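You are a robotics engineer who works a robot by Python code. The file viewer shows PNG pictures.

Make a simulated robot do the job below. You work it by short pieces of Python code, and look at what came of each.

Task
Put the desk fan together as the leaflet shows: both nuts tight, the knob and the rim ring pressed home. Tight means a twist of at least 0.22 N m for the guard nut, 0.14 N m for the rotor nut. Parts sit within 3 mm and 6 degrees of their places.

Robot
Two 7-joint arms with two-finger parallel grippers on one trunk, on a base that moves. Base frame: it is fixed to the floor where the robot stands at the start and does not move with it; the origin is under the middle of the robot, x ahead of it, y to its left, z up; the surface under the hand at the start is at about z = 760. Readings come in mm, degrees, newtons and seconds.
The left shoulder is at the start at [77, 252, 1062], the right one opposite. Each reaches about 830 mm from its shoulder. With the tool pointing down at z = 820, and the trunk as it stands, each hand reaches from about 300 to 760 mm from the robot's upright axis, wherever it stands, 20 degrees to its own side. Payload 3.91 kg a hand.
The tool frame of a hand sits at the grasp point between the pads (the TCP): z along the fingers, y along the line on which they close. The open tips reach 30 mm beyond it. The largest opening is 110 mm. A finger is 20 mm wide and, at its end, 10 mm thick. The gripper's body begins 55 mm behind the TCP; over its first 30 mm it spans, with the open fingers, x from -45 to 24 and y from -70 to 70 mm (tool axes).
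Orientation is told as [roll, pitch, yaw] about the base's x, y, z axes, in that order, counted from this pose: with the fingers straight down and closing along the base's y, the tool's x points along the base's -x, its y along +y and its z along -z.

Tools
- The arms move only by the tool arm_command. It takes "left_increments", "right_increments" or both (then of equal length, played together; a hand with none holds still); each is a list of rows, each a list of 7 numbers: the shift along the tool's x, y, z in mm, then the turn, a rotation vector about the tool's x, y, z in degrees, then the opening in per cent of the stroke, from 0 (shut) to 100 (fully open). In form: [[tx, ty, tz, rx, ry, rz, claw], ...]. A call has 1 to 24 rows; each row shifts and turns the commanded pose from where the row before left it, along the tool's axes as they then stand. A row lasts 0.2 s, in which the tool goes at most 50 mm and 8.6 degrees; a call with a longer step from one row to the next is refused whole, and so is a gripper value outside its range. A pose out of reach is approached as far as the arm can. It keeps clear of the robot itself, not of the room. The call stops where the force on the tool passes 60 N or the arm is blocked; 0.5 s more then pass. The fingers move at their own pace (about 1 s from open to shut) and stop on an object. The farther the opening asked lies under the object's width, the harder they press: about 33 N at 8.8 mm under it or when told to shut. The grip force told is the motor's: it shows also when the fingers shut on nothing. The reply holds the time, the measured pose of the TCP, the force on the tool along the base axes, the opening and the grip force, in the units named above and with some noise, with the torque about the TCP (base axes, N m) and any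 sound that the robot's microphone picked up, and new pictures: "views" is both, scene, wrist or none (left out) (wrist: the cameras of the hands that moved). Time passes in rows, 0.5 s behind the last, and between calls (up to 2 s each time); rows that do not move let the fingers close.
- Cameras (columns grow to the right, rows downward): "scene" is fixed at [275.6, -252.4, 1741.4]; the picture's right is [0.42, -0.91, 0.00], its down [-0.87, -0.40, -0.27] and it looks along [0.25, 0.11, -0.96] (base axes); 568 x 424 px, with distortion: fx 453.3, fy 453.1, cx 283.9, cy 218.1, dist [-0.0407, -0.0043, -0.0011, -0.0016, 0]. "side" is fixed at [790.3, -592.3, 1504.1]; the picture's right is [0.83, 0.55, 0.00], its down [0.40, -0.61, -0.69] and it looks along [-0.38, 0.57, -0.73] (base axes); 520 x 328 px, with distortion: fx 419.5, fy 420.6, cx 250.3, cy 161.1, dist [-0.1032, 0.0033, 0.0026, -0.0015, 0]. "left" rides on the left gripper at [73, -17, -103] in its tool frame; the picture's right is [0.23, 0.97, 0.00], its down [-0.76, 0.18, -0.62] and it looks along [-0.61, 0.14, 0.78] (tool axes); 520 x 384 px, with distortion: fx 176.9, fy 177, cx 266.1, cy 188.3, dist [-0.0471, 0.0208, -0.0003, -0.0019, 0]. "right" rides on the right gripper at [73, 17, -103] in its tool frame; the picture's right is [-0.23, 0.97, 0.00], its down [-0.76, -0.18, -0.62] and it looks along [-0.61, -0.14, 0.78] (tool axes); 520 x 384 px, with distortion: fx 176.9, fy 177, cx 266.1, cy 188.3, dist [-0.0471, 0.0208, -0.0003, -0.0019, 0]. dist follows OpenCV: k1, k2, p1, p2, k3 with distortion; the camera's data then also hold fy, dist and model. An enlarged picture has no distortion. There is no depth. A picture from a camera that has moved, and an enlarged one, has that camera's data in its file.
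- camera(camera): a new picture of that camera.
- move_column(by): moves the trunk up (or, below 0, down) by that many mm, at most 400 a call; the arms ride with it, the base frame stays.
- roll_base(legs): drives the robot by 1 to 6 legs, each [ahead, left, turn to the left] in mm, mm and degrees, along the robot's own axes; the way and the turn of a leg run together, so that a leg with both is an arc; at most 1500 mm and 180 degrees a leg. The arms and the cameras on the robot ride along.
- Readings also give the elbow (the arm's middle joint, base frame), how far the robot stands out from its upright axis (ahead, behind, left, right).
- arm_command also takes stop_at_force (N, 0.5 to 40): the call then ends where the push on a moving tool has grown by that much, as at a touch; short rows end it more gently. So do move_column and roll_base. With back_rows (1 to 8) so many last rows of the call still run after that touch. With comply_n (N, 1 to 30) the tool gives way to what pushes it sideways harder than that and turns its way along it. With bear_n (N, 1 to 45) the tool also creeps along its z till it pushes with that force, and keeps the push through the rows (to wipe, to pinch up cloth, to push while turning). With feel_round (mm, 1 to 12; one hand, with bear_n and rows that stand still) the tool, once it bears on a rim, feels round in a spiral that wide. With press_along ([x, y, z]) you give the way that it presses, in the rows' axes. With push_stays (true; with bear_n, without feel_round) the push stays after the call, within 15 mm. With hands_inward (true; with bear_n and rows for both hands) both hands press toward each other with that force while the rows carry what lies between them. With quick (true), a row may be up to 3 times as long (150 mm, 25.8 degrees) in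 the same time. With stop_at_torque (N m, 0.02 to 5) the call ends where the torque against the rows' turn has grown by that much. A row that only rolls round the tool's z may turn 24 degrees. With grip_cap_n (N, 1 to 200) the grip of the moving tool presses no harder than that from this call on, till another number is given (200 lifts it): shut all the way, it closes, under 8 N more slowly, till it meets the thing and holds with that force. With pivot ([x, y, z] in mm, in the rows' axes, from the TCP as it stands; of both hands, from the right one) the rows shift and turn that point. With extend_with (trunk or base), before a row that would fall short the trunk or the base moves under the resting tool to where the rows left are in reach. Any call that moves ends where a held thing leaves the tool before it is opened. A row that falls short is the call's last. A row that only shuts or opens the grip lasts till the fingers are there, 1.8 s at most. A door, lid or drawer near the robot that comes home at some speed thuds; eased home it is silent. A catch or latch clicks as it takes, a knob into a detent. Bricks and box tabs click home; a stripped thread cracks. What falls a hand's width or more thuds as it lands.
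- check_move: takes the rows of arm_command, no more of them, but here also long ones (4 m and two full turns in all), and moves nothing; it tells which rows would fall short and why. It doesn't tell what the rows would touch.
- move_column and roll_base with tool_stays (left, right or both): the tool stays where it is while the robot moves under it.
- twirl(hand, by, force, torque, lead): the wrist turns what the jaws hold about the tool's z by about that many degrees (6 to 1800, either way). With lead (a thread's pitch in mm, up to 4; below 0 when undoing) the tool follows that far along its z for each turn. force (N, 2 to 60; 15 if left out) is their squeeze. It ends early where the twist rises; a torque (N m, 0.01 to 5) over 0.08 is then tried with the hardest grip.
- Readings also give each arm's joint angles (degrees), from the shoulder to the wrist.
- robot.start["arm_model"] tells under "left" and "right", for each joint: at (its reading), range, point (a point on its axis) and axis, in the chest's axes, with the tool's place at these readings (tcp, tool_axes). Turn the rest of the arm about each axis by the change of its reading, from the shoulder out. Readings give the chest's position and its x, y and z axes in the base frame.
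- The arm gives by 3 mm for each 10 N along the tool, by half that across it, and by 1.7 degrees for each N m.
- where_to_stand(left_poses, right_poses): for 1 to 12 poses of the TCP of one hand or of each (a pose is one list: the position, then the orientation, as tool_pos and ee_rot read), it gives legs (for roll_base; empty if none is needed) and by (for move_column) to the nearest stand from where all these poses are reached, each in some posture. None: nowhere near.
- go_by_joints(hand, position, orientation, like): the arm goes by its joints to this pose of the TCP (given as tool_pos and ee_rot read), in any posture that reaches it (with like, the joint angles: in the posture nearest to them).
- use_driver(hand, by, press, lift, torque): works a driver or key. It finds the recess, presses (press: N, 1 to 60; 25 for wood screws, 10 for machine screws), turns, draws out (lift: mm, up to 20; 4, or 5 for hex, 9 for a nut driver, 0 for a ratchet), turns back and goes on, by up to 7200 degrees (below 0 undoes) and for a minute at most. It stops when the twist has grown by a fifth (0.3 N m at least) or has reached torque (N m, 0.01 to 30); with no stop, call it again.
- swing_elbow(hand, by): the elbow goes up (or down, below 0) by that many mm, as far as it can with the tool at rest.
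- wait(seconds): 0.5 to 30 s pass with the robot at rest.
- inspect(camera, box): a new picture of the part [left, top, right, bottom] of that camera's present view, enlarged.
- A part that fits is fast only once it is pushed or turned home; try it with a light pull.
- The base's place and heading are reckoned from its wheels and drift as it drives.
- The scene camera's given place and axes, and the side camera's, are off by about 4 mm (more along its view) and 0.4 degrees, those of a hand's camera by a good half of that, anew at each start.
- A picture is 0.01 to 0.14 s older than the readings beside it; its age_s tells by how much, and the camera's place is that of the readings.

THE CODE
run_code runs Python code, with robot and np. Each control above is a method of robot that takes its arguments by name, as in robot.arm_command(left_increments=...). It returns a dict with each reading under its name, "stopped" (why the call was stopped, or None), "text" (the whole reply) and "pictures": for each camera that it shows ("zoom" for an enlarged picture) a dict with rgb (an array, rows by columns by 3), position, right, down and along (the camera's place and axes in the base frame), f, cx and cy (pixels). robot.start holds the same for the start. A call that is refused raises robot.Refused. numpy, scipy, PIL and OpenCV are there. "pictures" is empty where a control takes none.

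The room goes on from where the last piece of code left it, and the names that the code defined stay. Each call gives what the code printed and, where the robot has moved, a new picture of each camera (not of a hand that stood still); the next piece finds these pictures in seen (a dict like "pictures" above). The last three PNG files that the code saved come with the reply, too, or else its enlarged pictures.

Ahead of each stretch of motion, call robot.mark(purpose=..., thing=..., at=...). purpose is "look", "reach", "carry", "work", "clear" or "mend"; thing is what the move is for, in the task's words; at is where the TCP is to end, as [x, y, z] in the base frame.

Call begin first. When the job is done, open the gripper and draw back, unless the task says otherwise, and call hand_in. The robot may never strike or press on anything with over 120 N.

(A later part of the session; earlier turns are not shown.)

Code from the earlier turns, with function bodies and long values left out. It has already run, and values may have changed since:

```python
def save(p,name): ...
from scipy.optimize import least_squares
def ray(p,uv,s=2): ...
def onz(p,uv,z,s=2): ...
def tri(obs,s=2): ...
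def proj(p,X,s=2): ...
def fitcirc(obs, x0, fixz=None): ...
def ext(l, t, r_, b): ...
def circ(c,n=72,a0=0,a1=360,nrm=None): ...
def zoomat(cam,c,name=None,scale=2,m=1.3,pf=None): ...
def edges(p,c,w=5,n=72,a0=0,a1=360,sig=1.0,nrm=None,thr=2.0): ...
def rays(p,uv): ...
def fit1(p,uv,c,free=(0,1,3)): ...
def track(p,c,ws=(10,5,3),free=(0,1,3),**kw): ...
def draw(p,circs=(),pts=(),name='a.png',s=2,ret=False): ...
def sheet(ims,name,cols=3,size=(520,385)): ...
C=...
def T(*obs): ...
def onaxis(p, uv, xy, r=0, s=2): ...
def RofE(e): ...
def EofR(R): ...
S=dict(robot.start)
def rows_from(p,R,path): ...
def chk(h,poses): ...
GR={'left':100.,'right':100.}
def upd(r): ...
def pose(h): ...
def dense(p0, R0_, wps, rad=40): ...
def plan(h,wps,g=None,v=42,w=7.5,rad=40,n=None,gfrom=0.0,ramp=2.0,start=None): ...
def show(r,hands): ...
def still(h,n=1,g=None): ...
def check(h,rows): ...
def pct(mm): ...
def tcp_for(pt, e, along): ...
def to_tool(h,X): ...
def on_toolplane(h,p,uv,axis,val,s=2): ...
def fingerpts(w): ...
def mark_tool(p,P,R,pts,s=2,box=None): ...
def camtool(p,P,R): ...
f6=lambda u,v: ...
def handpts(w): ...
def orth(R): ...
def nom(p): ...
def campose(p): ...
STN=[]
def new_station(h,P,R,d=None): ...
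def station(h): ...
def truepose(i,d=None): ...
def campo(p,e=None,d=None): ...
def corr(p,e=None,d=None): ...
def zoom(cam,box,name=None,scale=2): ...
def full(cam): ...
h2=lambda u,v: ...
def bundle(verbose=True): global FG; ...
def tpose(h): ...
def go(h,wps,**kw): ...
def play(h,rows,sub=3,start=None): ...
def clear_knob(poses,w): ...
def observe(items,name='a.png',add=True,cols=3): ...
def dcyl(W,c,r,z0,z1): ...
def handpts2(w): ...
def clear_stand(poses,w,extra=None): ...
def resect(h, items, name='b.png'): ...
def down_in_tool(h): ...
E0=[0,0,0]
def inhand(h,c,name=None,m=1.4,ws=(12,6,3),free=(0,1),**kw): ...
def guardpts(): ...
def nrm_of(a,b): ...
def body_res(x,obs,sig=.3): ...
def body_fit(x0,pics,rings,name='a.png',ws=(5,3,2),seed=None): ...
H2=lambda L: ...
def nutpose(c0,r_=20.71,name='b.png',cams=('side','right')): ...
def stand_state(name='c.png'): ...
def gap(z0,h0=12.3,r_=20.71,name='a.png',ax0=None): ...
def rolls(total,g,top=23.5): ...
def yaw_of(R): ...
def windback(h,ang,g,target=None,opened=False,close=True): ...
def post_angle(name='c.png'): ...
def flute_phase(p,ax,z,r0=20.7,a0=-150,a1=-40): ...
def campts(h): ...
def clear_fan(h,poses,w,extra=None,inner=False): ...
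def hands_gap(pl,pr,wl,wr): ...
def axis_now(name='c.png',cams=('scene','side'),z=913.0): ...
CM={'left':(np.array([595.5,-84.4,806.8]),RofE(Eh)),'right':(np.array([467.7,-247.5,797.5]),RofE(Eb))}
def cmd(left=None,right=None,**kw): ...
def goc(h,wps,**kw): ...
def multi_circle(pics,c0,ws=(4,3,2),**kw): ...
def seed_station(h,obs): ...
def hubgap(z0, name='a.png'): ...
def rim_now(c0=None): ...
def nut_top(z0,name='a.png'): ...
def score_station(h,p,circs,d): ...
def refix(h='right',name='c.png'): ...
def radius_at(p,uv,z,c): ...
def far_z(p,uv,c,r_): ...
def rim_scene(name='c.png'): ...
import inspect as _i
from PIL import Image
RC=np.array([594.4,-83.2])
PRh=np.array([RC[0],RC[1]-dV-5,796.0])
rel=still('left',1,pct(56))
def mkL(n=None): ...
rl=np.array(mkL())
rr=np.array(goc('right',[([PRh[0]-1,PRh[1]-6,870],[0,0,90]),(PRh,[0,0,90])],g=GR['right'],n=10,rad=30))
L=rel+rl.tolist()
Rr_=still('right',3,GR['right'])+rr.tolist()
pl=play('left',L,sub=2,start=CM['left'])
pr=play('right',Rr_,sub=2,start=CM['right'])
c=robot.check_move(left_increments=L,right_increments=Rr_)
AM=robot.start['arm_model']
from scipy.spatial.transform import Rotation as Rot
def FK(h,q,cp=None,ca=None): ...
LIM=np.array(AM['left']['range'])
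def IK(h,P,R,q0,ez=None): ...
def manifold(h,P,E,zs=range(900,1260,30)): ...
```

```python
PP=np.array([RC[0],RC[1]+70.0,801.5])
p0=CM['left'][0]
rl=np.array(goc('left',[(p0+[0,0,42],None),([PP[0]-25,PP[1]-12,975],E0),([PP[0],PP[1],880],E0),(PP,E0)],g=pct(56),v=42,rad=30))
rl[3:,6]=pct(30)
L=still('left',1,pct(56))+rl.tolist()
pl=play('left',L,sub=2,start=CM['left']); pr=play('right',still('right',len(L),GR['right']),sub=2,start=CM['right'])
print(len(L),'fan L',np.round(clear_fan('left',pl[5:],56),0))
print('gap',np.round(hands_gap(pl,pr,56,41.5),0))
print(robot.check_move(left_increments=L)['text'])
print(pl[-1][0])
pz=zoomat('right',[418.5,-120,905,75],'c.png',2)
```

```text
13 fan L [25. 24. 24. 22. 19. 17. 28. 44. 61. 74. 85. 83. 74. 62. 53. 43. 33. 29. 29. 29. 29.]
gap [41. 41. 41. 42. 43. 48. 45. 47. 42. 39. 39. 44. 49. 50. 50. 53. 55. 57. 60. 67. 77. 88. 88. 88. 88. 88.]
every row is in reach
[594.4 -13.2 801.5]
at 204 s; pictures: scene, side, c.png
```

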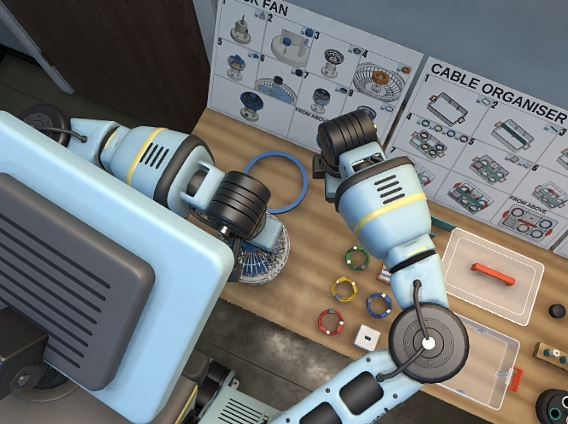

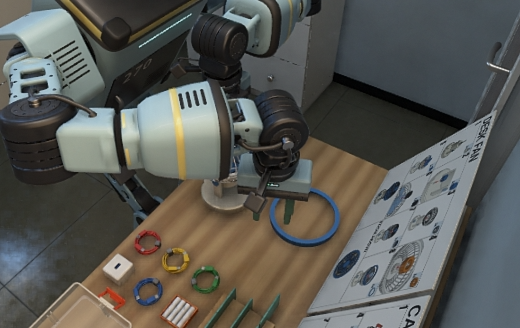

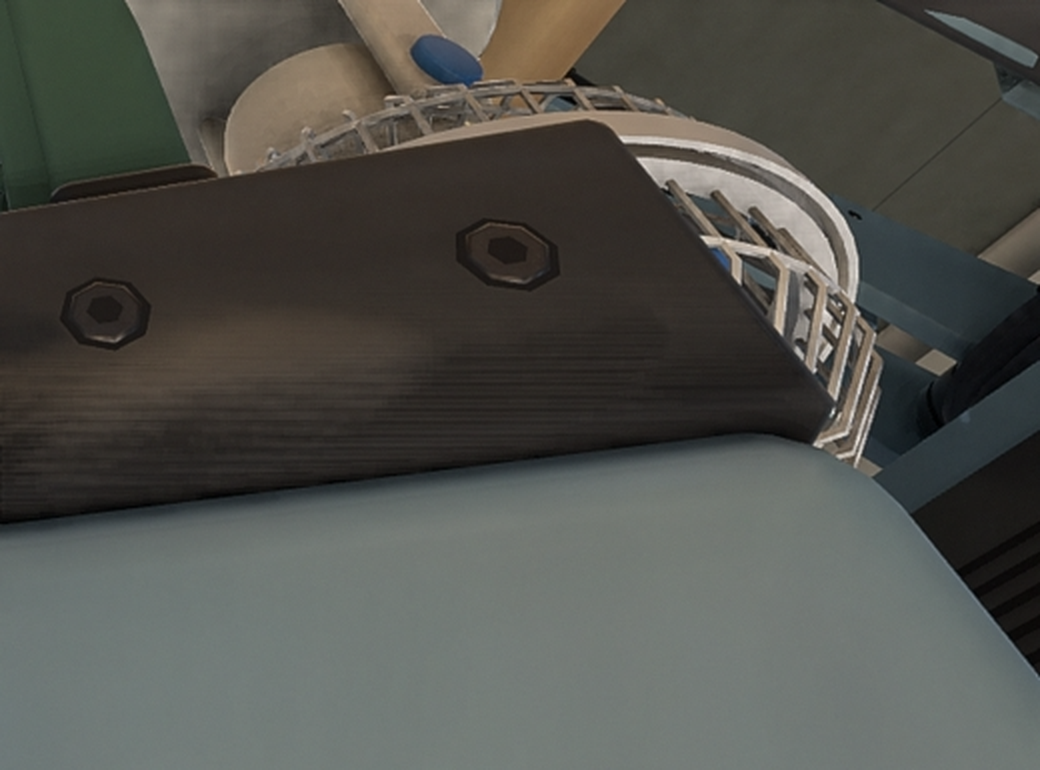

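```python
robot.mark(purpose='clear',thing='front guard',at=[419.5,-119.3,1000])
robot.mark(purpose='reach',thing='rim ring',at=PP.round(1).tolist())
r=cmd(left=L)
pl_=zoomat('left',C['ring_o'],'a.png',2)
print(rim_scene('c.png'))
```

```text
t 207.8 stopped: None
left pos [597.2, -13.0, 801.3] rot [0.2, 0.1, 0.0] F [0.1, 0.3, 0.9] T [-0.02, -0.01, -0.01] w 29.6 gf 0.0 q [116.7, 1.6, -92.1, 59.4, -94.0, 85.3, -122.0]
  > left joints allow a turn about the tool's z of: [50.0, -290.0]
   cmd left [594.4 -13.2 801.5] resid [ 2.8  0.2 -0.2]
rim scene [ 419.46 -118.87  891.75   61.75] [ 419.69 -118.85  894.8    71.28]
None
at 208 s; pictures: scene, left, side, a.png, c.png
```

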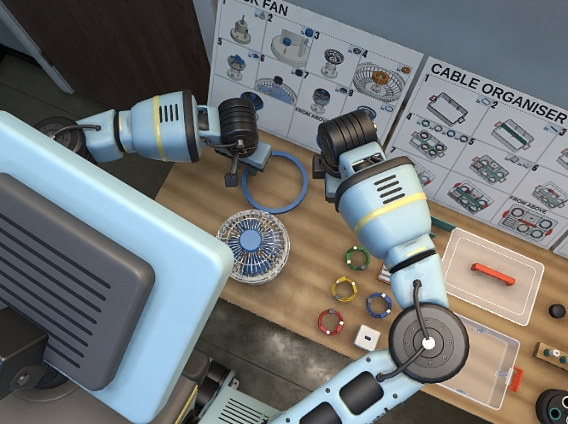

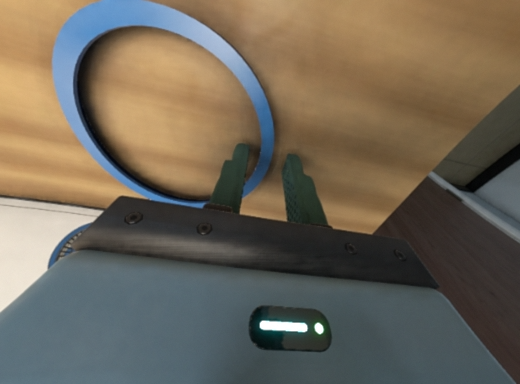

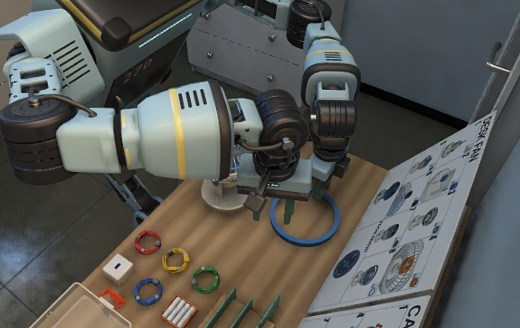

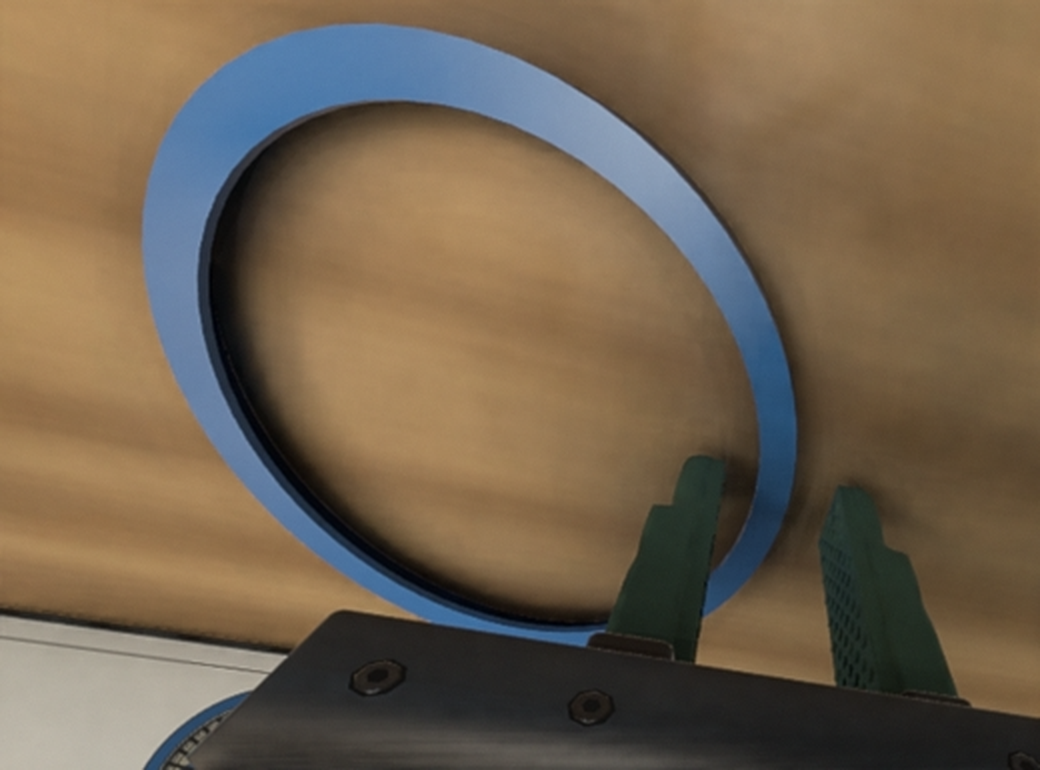

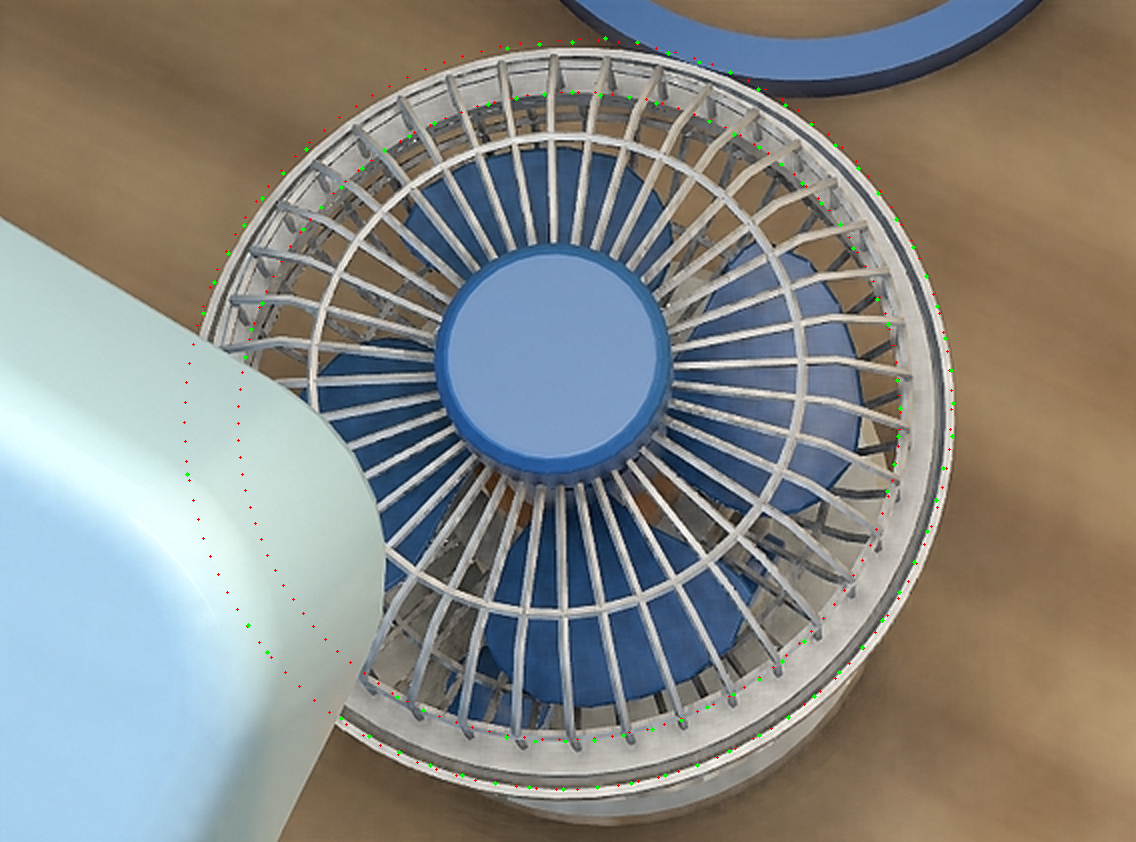

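```python
ps=zoomat('scene',[418.5,-120,900,75],'c.png',2)
def ov(p,cs,name,sc=2,crop=None):
    import cv2
    im=np.array(Image.fromarray(p['rgb']).resize((p['rgb'].shape[1]*sc,p['rgb'].shape[0]*sc),Image.BICUBIC)).copy()
    for pts,col in cs:
        for u,v in proj(p,pts):
            cv2.circle(im,(int(round(((u+0.5)*sc-0.5)*8)),int(round(((v+0.5)*sc-0.5)*8))),8,col,-1,cv2.LINE_AA,3)
    if crop: im=im[crop[1]:crop[3],crop[0]:crop[2]]
    Image.fromarray(im).save(name)
def cpts(c,n=90,nrm=None):
    a=np.linspace(0,2*np.pi,n,endpoint=False)
    P=np.c_[np.cos(a),np.sin(a),0*a]*c[3]
    if nrm is not None:
        z=np.array(nrm,float); z/=np.linalg.norm(z); x=np.cross([0,1,0],z); x/=np.linalg.norm(x); y=np.cross(z,x)
        P=P@np.array([x,y,z])
    return P+np.array(c[:3])
o=track(ps,[418.3,-120.2,894.8,71.3],ws=(3,2,2),free=(0,1)); print('rim',o[0],len(o[1]))
hp=track(ps,[418.5,-120,940.5,18.6],ws=(5,3,2),free=(0,1,3)); print('cap',hp[0],len(hp[1]))
ov(ps,[(cpts(o[0]),(255,0,0)),(cpts(hp[0],40),(255,255,0)),(cpts([o[0][0],o[0][1],894.8,67.9]),(0,255,0))],'c.png')
ro=track(pl_,C['ring_o'],ws=(12,6,3),free=(0,1,2)); print('ring',ro[0],len(ro[1]))
ri=track(pl_,list(ro[0][:3])+[65.25],ws=(4,3),free=(0,1,2)); print('ring i',ri[0],len(ri[1]))
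ov(pl_,[(cpts(ro[0]),(255,0,0)),(cpts(ri[0]),(255,255,0))],'a.png')
print(tpose('left')[0],STN[station('left')]['d'])
```

```text
rim [ 418.48 -119.96  894.8    71.3 ] 59
cap [ 418.79 -119.48  940.5    18.48] 72
ring [595.94 -84.23 773.18  74.77] 53
ring i [595.77 -84.32 773.14  65.25] 56
[597.2 -13.  801.3] [0. 0. 0. 0. 0. 0.]
at 208 s; pictures: c.png, a.png
```

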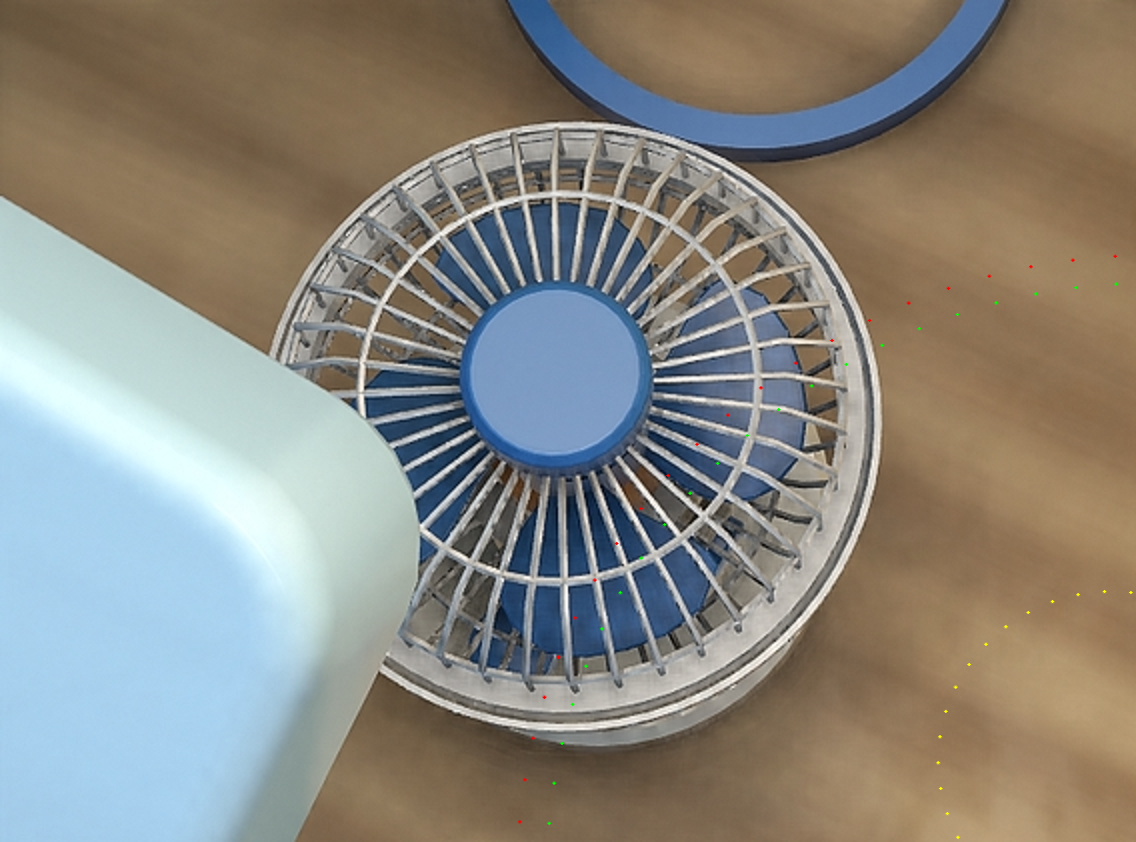

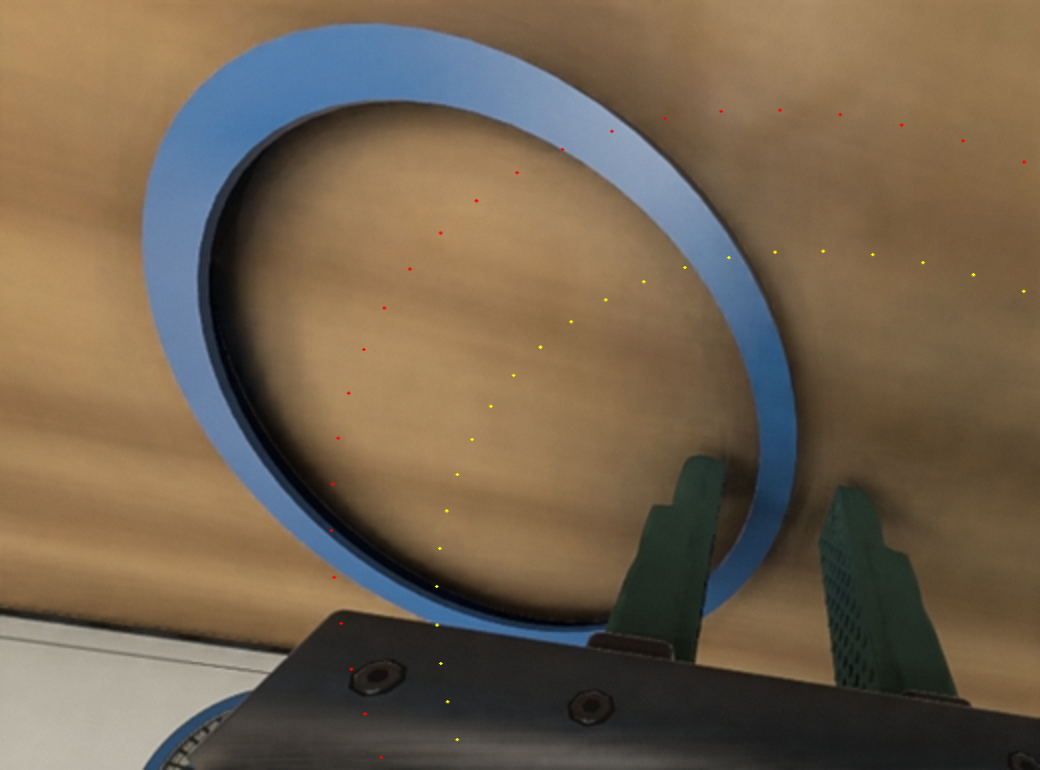

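```python
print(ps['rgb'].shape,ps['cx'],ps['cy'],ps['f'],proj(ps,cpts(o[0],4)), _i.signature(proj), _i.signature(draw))
print(pl_['rgb'].shape,pl_['cx'],proj(pl_,cpts(ro[0],4)))
print(Image.open('c.png').size)
```

```text
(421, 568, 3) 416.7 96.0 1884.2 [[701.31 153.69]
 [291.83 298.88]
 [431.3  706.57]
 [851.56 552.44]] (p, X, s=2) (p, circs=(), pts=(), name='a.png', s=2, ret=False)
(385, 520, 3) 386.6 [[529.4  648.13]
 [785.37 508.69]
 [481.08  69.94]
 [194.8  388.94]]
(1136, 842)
at 208 s; pictures: none, as the robot has not moved
```

```python
def ov(p,cs,name,sc=2):
    import cv2
    im=np.array(Image.fromarray(p['rgb']).resize((p['rgb'].shape[1]*sc,p['rgb'].shape[0]*sc),Image.BICUBIC)).copy()
    for pts,col in cs:
        for u,v in proj(p,pts,s=sc):
            if abs(u)<5000 and abs(v)<5000: cv2.circle(im,(int(round(u*8)),int(round(v*8))),9,col,-1,cv2.LINE_AA,3)
    Image.fromarray(im).save(name)
P,R=pose('left')
d=np.array([-0.8,-1.65,-4.6])
rows=rows_from(P,R,[(P+d*0.6,R,pct(24)),(P+d,R,pct(18))])
rows=[list(x) for x in rows]+[[0,0,0,0,0,0,pct(18)],[0,0,0,0,0,0,0]]
print(np.round(rows,2))
r=cmd(left=rows,grip_cap_n=10)
pl_=zoomat('left',C['ring_o'],'a.png',2)
ro=track(pl_,[595.9,-84.3,773.2,74.8],ws=(10,5,3),free=(0,1,2)); print('ring',ro[0],len(ro[1]), 'rel',ro[0][:3]-tpose('left')[0])
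ov(pl_,[(cpts(ro[0]),(255,0,0)),(cpts(list(ro[0][:3])+[65.25]),(255,255,0))],'a.png')
```

```text
[[ 0.48 -1.    2.76  0.    0.    0.   21.82]
 [ 0.32 -0.67  1.84  0.    0.    0.   16.36]
 [ 0.    0.    0.    0.    0.    0.   16.36]
 [ 0.    0.    0.    0.    0.    0.    0.  ]]
t 209.6 stopped: None
left pos [596.7, -13.1, 797.6] rot [0.2, 0.1, 0.0] F [0.2, 0.0, 1.6] T [-0.01, 0.01, -0.04] w 9.6 gf 8.4 q [116.3, 1.3, -92.3, 59.1, -94.2, 84.9, -121.9]
  > left joints allow a turn about the tool's z of: [50.0, -290.0]
   cmd left [593.61 -14.87 796.9 ] resid [3.09 1.77 0.7 ]
ring [596.47 -82.9  773.91  74.8 ] 46 rel [ -0.23 -69.8  -23.69]
at 210 s; pictures: scene, left, side, a.png
```

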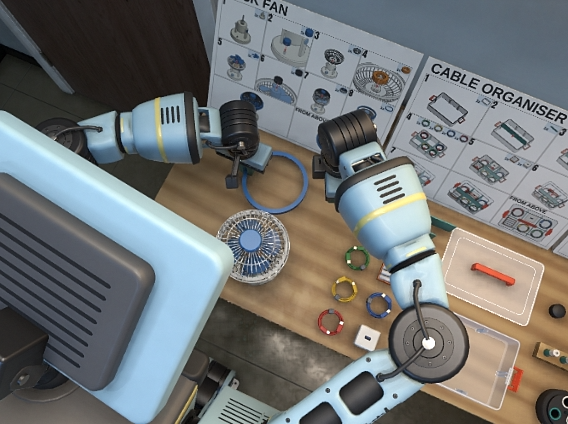

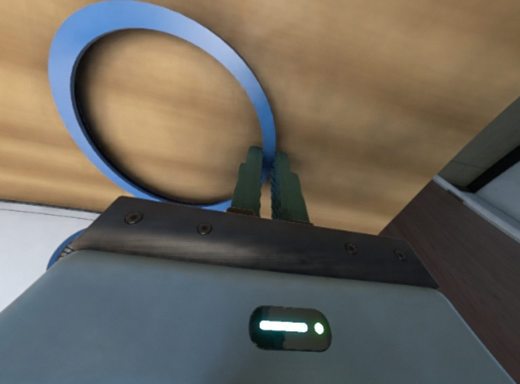

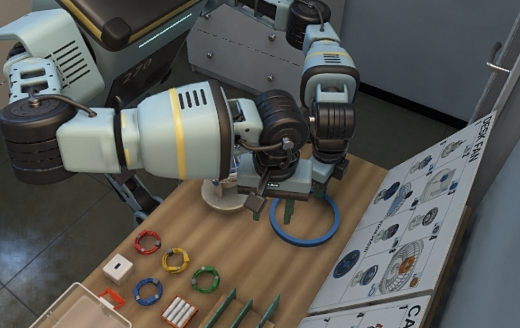

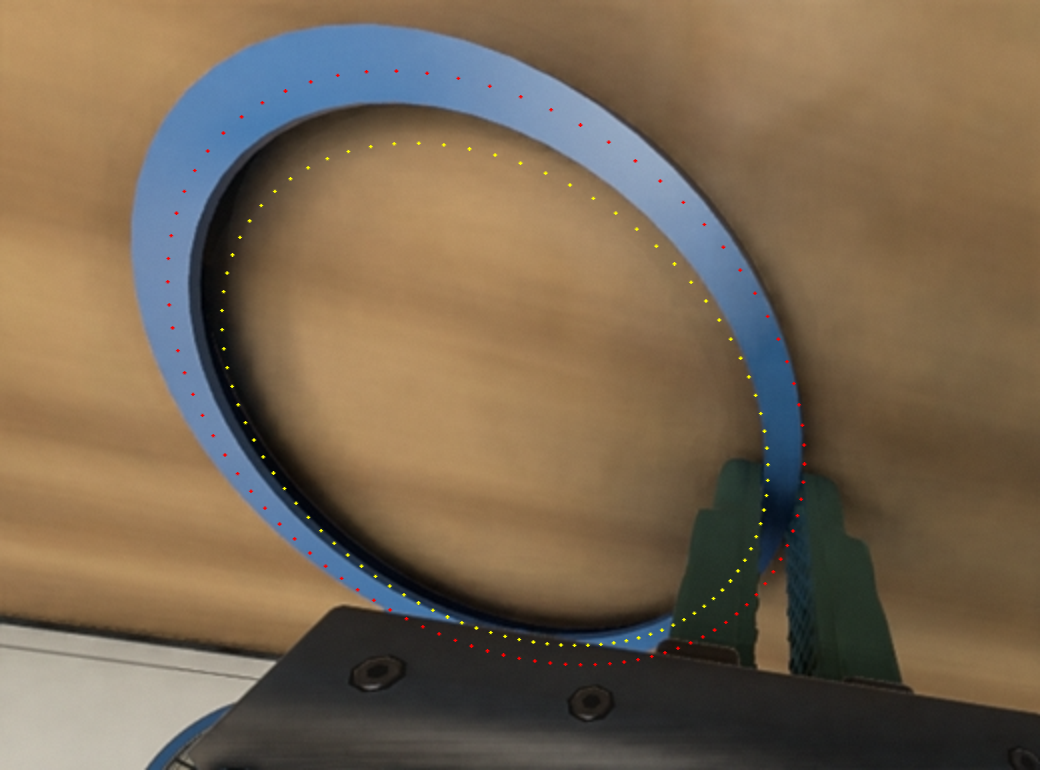

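```python
draw(pl_,circs=[ro[0],list(ro[0][:3])+[65.25]],pts=[ro[1]],name='a.png')
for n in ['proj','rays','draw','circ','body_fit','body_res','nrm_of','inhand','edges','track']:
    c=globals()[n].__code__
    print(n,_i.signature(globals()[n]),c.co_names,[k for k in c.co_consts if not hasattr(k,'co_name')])
print({k:v for k,v in pl_.items() if k!='rgb'})
print(ro[1][:5])
```

```text
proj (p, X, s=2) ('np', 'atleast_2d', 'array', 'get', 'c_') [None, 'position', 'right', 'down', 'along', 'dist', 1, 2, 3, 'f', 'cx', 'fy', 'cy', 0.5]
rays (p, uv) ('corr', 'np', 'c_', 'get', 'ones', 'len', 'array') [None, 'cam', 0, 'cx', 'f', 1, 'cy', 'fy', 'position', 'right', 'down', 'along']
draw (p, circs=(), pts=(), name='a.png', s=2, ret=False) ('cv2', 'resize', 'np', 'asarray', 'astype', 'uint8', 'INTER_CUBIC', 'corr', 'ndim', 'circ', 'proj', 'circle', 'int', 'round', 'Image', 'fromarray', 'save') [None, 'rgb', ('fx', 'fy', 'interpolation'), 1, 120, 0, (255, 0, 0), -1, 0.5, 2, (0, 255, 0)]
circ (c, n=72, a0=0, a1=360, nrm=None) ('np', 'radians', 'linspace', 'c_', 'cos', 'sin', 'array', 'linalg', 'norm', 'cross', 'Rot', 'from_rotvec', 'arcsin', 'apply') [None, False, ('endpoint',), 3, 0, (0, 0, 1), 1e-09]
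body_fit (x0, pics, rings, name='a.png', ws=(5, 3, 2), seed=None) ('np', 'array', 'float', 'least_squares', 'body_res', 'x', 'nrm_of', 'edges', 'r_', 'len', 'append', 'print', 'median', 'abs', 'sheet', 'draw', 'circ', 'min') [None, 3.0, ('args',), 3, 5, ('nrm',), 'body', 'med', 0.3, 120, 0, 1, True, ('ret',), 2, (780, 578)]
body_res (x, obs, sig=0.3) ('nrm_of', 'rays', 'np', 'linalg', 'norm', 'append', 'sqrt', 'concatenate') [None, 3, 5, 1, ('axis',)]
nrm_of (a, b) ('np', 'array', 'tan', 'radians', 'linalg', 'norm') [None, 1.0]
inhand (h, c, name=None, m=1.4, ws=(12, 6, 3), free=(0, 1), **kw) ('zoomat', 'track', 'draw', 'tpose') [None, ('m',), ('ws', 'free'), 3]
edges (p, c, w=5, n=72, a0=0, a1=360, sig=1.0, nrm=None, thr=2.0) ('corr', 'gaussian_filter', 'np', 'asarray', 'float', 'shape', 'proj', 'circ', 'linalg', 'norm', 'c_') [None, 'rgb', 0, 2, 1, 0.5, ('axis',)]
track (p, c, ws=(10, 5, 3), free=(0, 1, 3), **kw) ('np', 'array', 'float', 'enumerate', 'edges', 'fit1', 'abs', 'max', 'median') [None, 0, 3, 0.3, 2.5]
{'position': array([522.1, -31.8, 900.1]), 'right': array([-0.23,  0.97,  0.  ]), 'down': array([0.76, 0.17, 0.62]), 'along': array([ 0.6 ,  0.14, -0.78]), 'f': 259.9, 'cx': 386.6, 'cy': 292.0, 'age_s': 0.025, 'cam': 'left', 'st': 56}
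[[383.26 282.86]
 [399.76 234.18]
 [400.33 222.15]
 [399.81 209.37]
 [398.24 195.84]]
at 210 s; pictures: a.png
```

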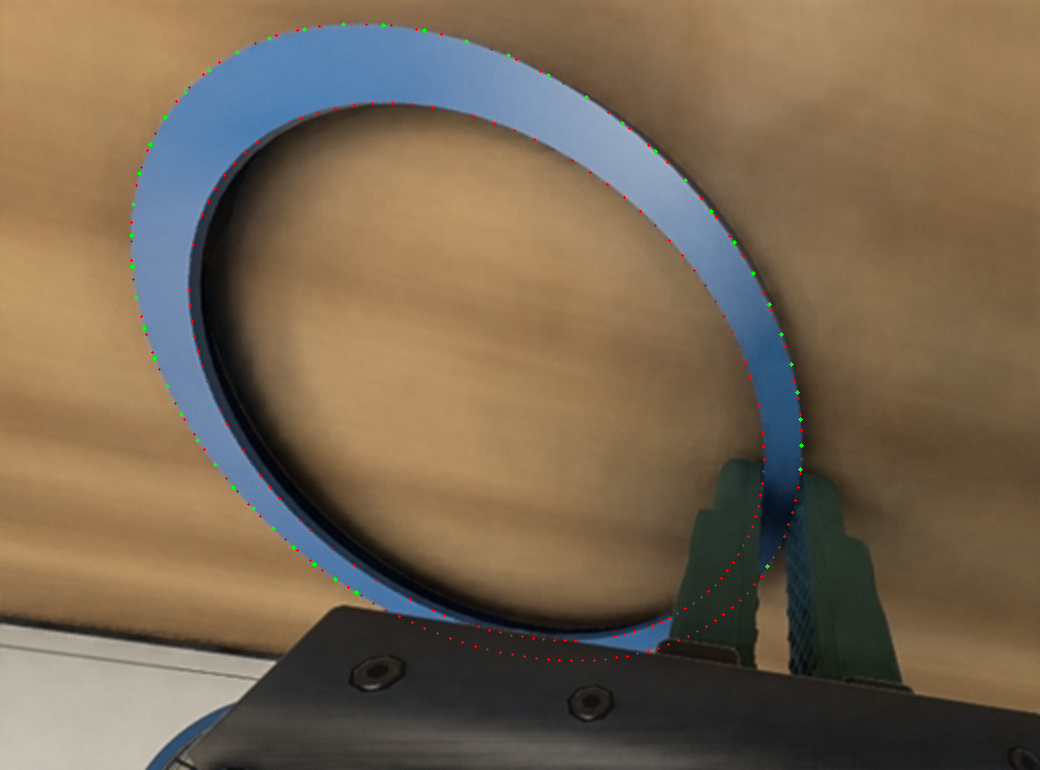

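```python
_ov=ov
def ov(p,cs,name,sc=2):
    q=dict(corr(p)); q['rgb']=p['rgb']; _ov(q,cs,name,sc)
AXF=np.array([418.6,-119.8])
PL1=np.array([582.0,-20.0,965.0])
rl=goc('left',[([594,-15,900],E0),(PL1,E0)],g=0,v=26,rad=30,ramp=2.5)
n=len(rl)
PW=np.array([418.6,-243.0,958.0])
rr=goc('right',[([500,-243,955],[0,0,100]),(PW,[0,0,90])],g=GR['right'],n=n,rad=40)
print(n,len(rr))
pl=play('left',rl,sub=2,start=CM['left']); pr=play('right',rr,sub=2,start=CM['right'])
print('fan R',np.round(clear_fan('right',pr,41.5),0))
print('fan L',np.round(clear_fan('left',pl,10),0))
print('gap',np.round(hands_gap(pl,pr,10,41.5),0))
c=robot.check_move(left_increments=rl,right_increments=rr); print(c['text']); print(np.round(rl,1))
if 'every row is in reach' in c['text']:
    robot.mark(purpose='carry',thing='rim ring',at=PL1.tolist())
    r=cmd(left=rl,right=rr)
    P,R=tpose('left')
    c0=list(P+[-0.2,-69.8,-23.7])+[74.8]
    pl_=zoomat('left',c0,'a.png',2,m=1.45)
    ov(pl_,[(cpts(c0),(255,0,0))],'a.png')
```

```text
9 9
fan R [66. 66. 64. 64. 63. 64. 62. 58. 54. 50. 47. 45. 43. 42. 41. 42. 42. 42.]
fan L [ 28.  28.  28.  28.  28.  33.  41.  48.  55.  63.  72.  81.  89.  94.  98. 102. 103. 103.]
gap [ 87.  88.  91.  94.  98. 104. 107. 106. 105. 106. 107. 110. 113. 118. 121. 126. 127. 129.]
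every row is in reach
[[ -0.   -0.   -5.1   0.   -0.    0.    0. ]
 [ -0.1  -0.  -15.4   0.   -0.    0.    0. ]
 [ -0.1  -0.  -25.6   0.   -0.    0.    0. ]
 [ -0.1  -0.  -25.6   0.   -0.    0.    0. ]
 [  0.8  -0.4 -25.6   0.   -0.    0.    0. ]
 [  2.9  -1.2 -25.4   0.   -0.    0.    0. ]
 [  4.5  -1.9 -25.2   0.    0.    0.    0. ]
 [  2.8  -1.2 -15.1   0.    0.    0.    0. ]
 [  0.9  -0.4  -5.    0.    0.    0.    0. ]]
t 211.9 stopped: None
left pos [581.6, -18.4, 966.5] rot [0.2, 0.1, 0.0] F [-0.2, 0.3, 0.0] T [0.04, 0.0, 0.01] w 9.6 gf 8.8 q [129.8, 1.4, -84.6, 61.4, -86.0, 98.7, -119.5]
right pos [418.5, -241.7, 955.5] rot [-0.1, 0.3, 90.1] F [-0.2, 0.4, 0.0] T [0.02, 0.01, 0.01] w 41.5 gf 0.2 q [-28.5, 124.6, 71.9, 124.6, 106.9, -86.5, -24.1]
  > left joints allow a turn about the tool's z of: [50.0, -290.0]
  > right joints allow a turn about the tool's z of: [200.0, -150.0]
   cmd left [582. -20. 965.] resid [-0.4  1.6  1.5]
   cmd right [ 418.6 -243.   958. ] resid [-0.1  1.3 -2.5]
at 212 s; pictures: scene, right, left, side, a.png
```

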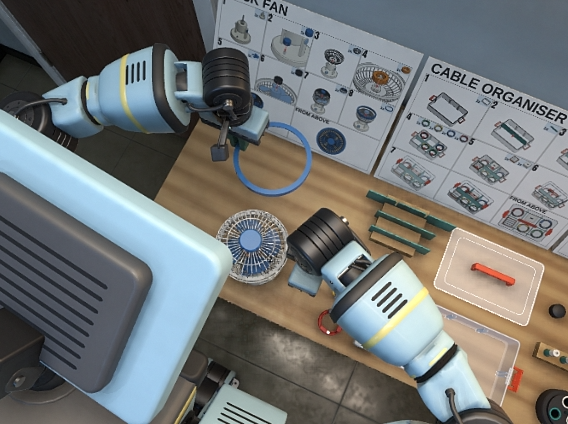

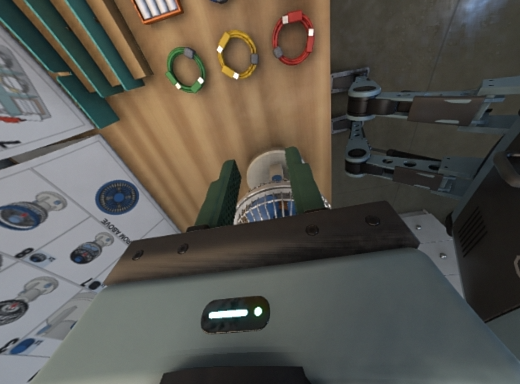

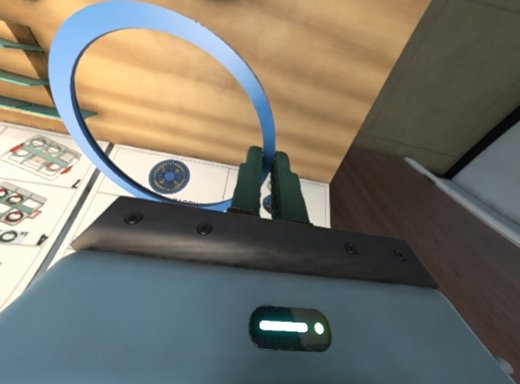

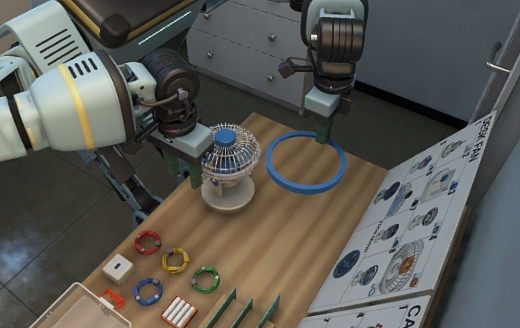

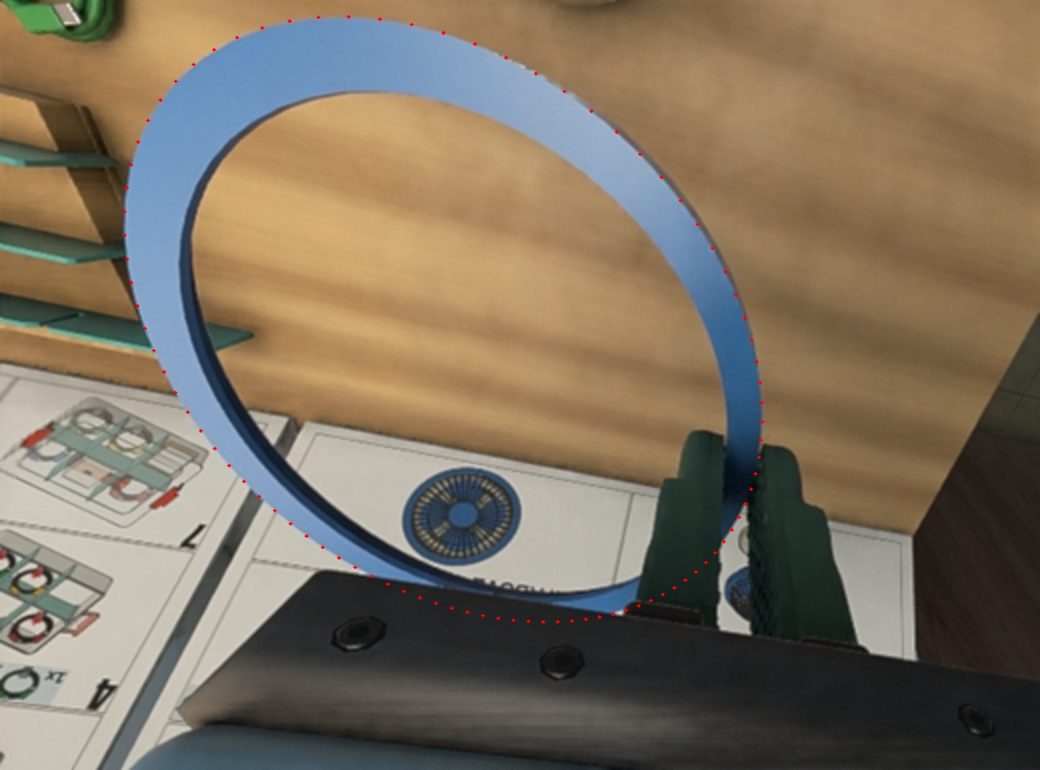

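```python
def ringfit(x0,cams,name='a.png',ws=(6,4,3),m=1.3):
    pics=[zoomat(cm,list(x0[:3])+[74.8],None,2,m=(1.45 if cm=='left' else m)) for cm in cams]
    return body_fit(x0,pics,[(0,74.8),(0,65.25)],name,ws)
x=ringfit(c0[:3]+[0,0],['left','side','scene'])
print(x)
pd=zoomat('side',[418.5,-120,905,72],'b.png',2,m=1.15)
cs=[(cpts([418.6,-119.8,894.8,71.3]),(255,0,0)),(cpts([418.7,-119.6,940.5,18.5],30),(255,255,0)),(cpts([418.7,-119.6,927,49],60),(0,255,0)),(cpts([418.7,-119.6,911,63.5],60),(255,0,255))]
ov(pd,cs,'c.png',3)
Image.fromarray(pd['rgb']).resize((pd['rgb'].shape[1]*3,pd['rgb'].shape[0]*3),Image.BICUBIC).save('b.png')
```

```text
body [581.04 -88.42 942.35   0.     0.19] med 0.1555018218324236
[581.04 -88.42 942.35   0.     0.19]
at 212 s; pictures: a.png, c.png, b.png
```

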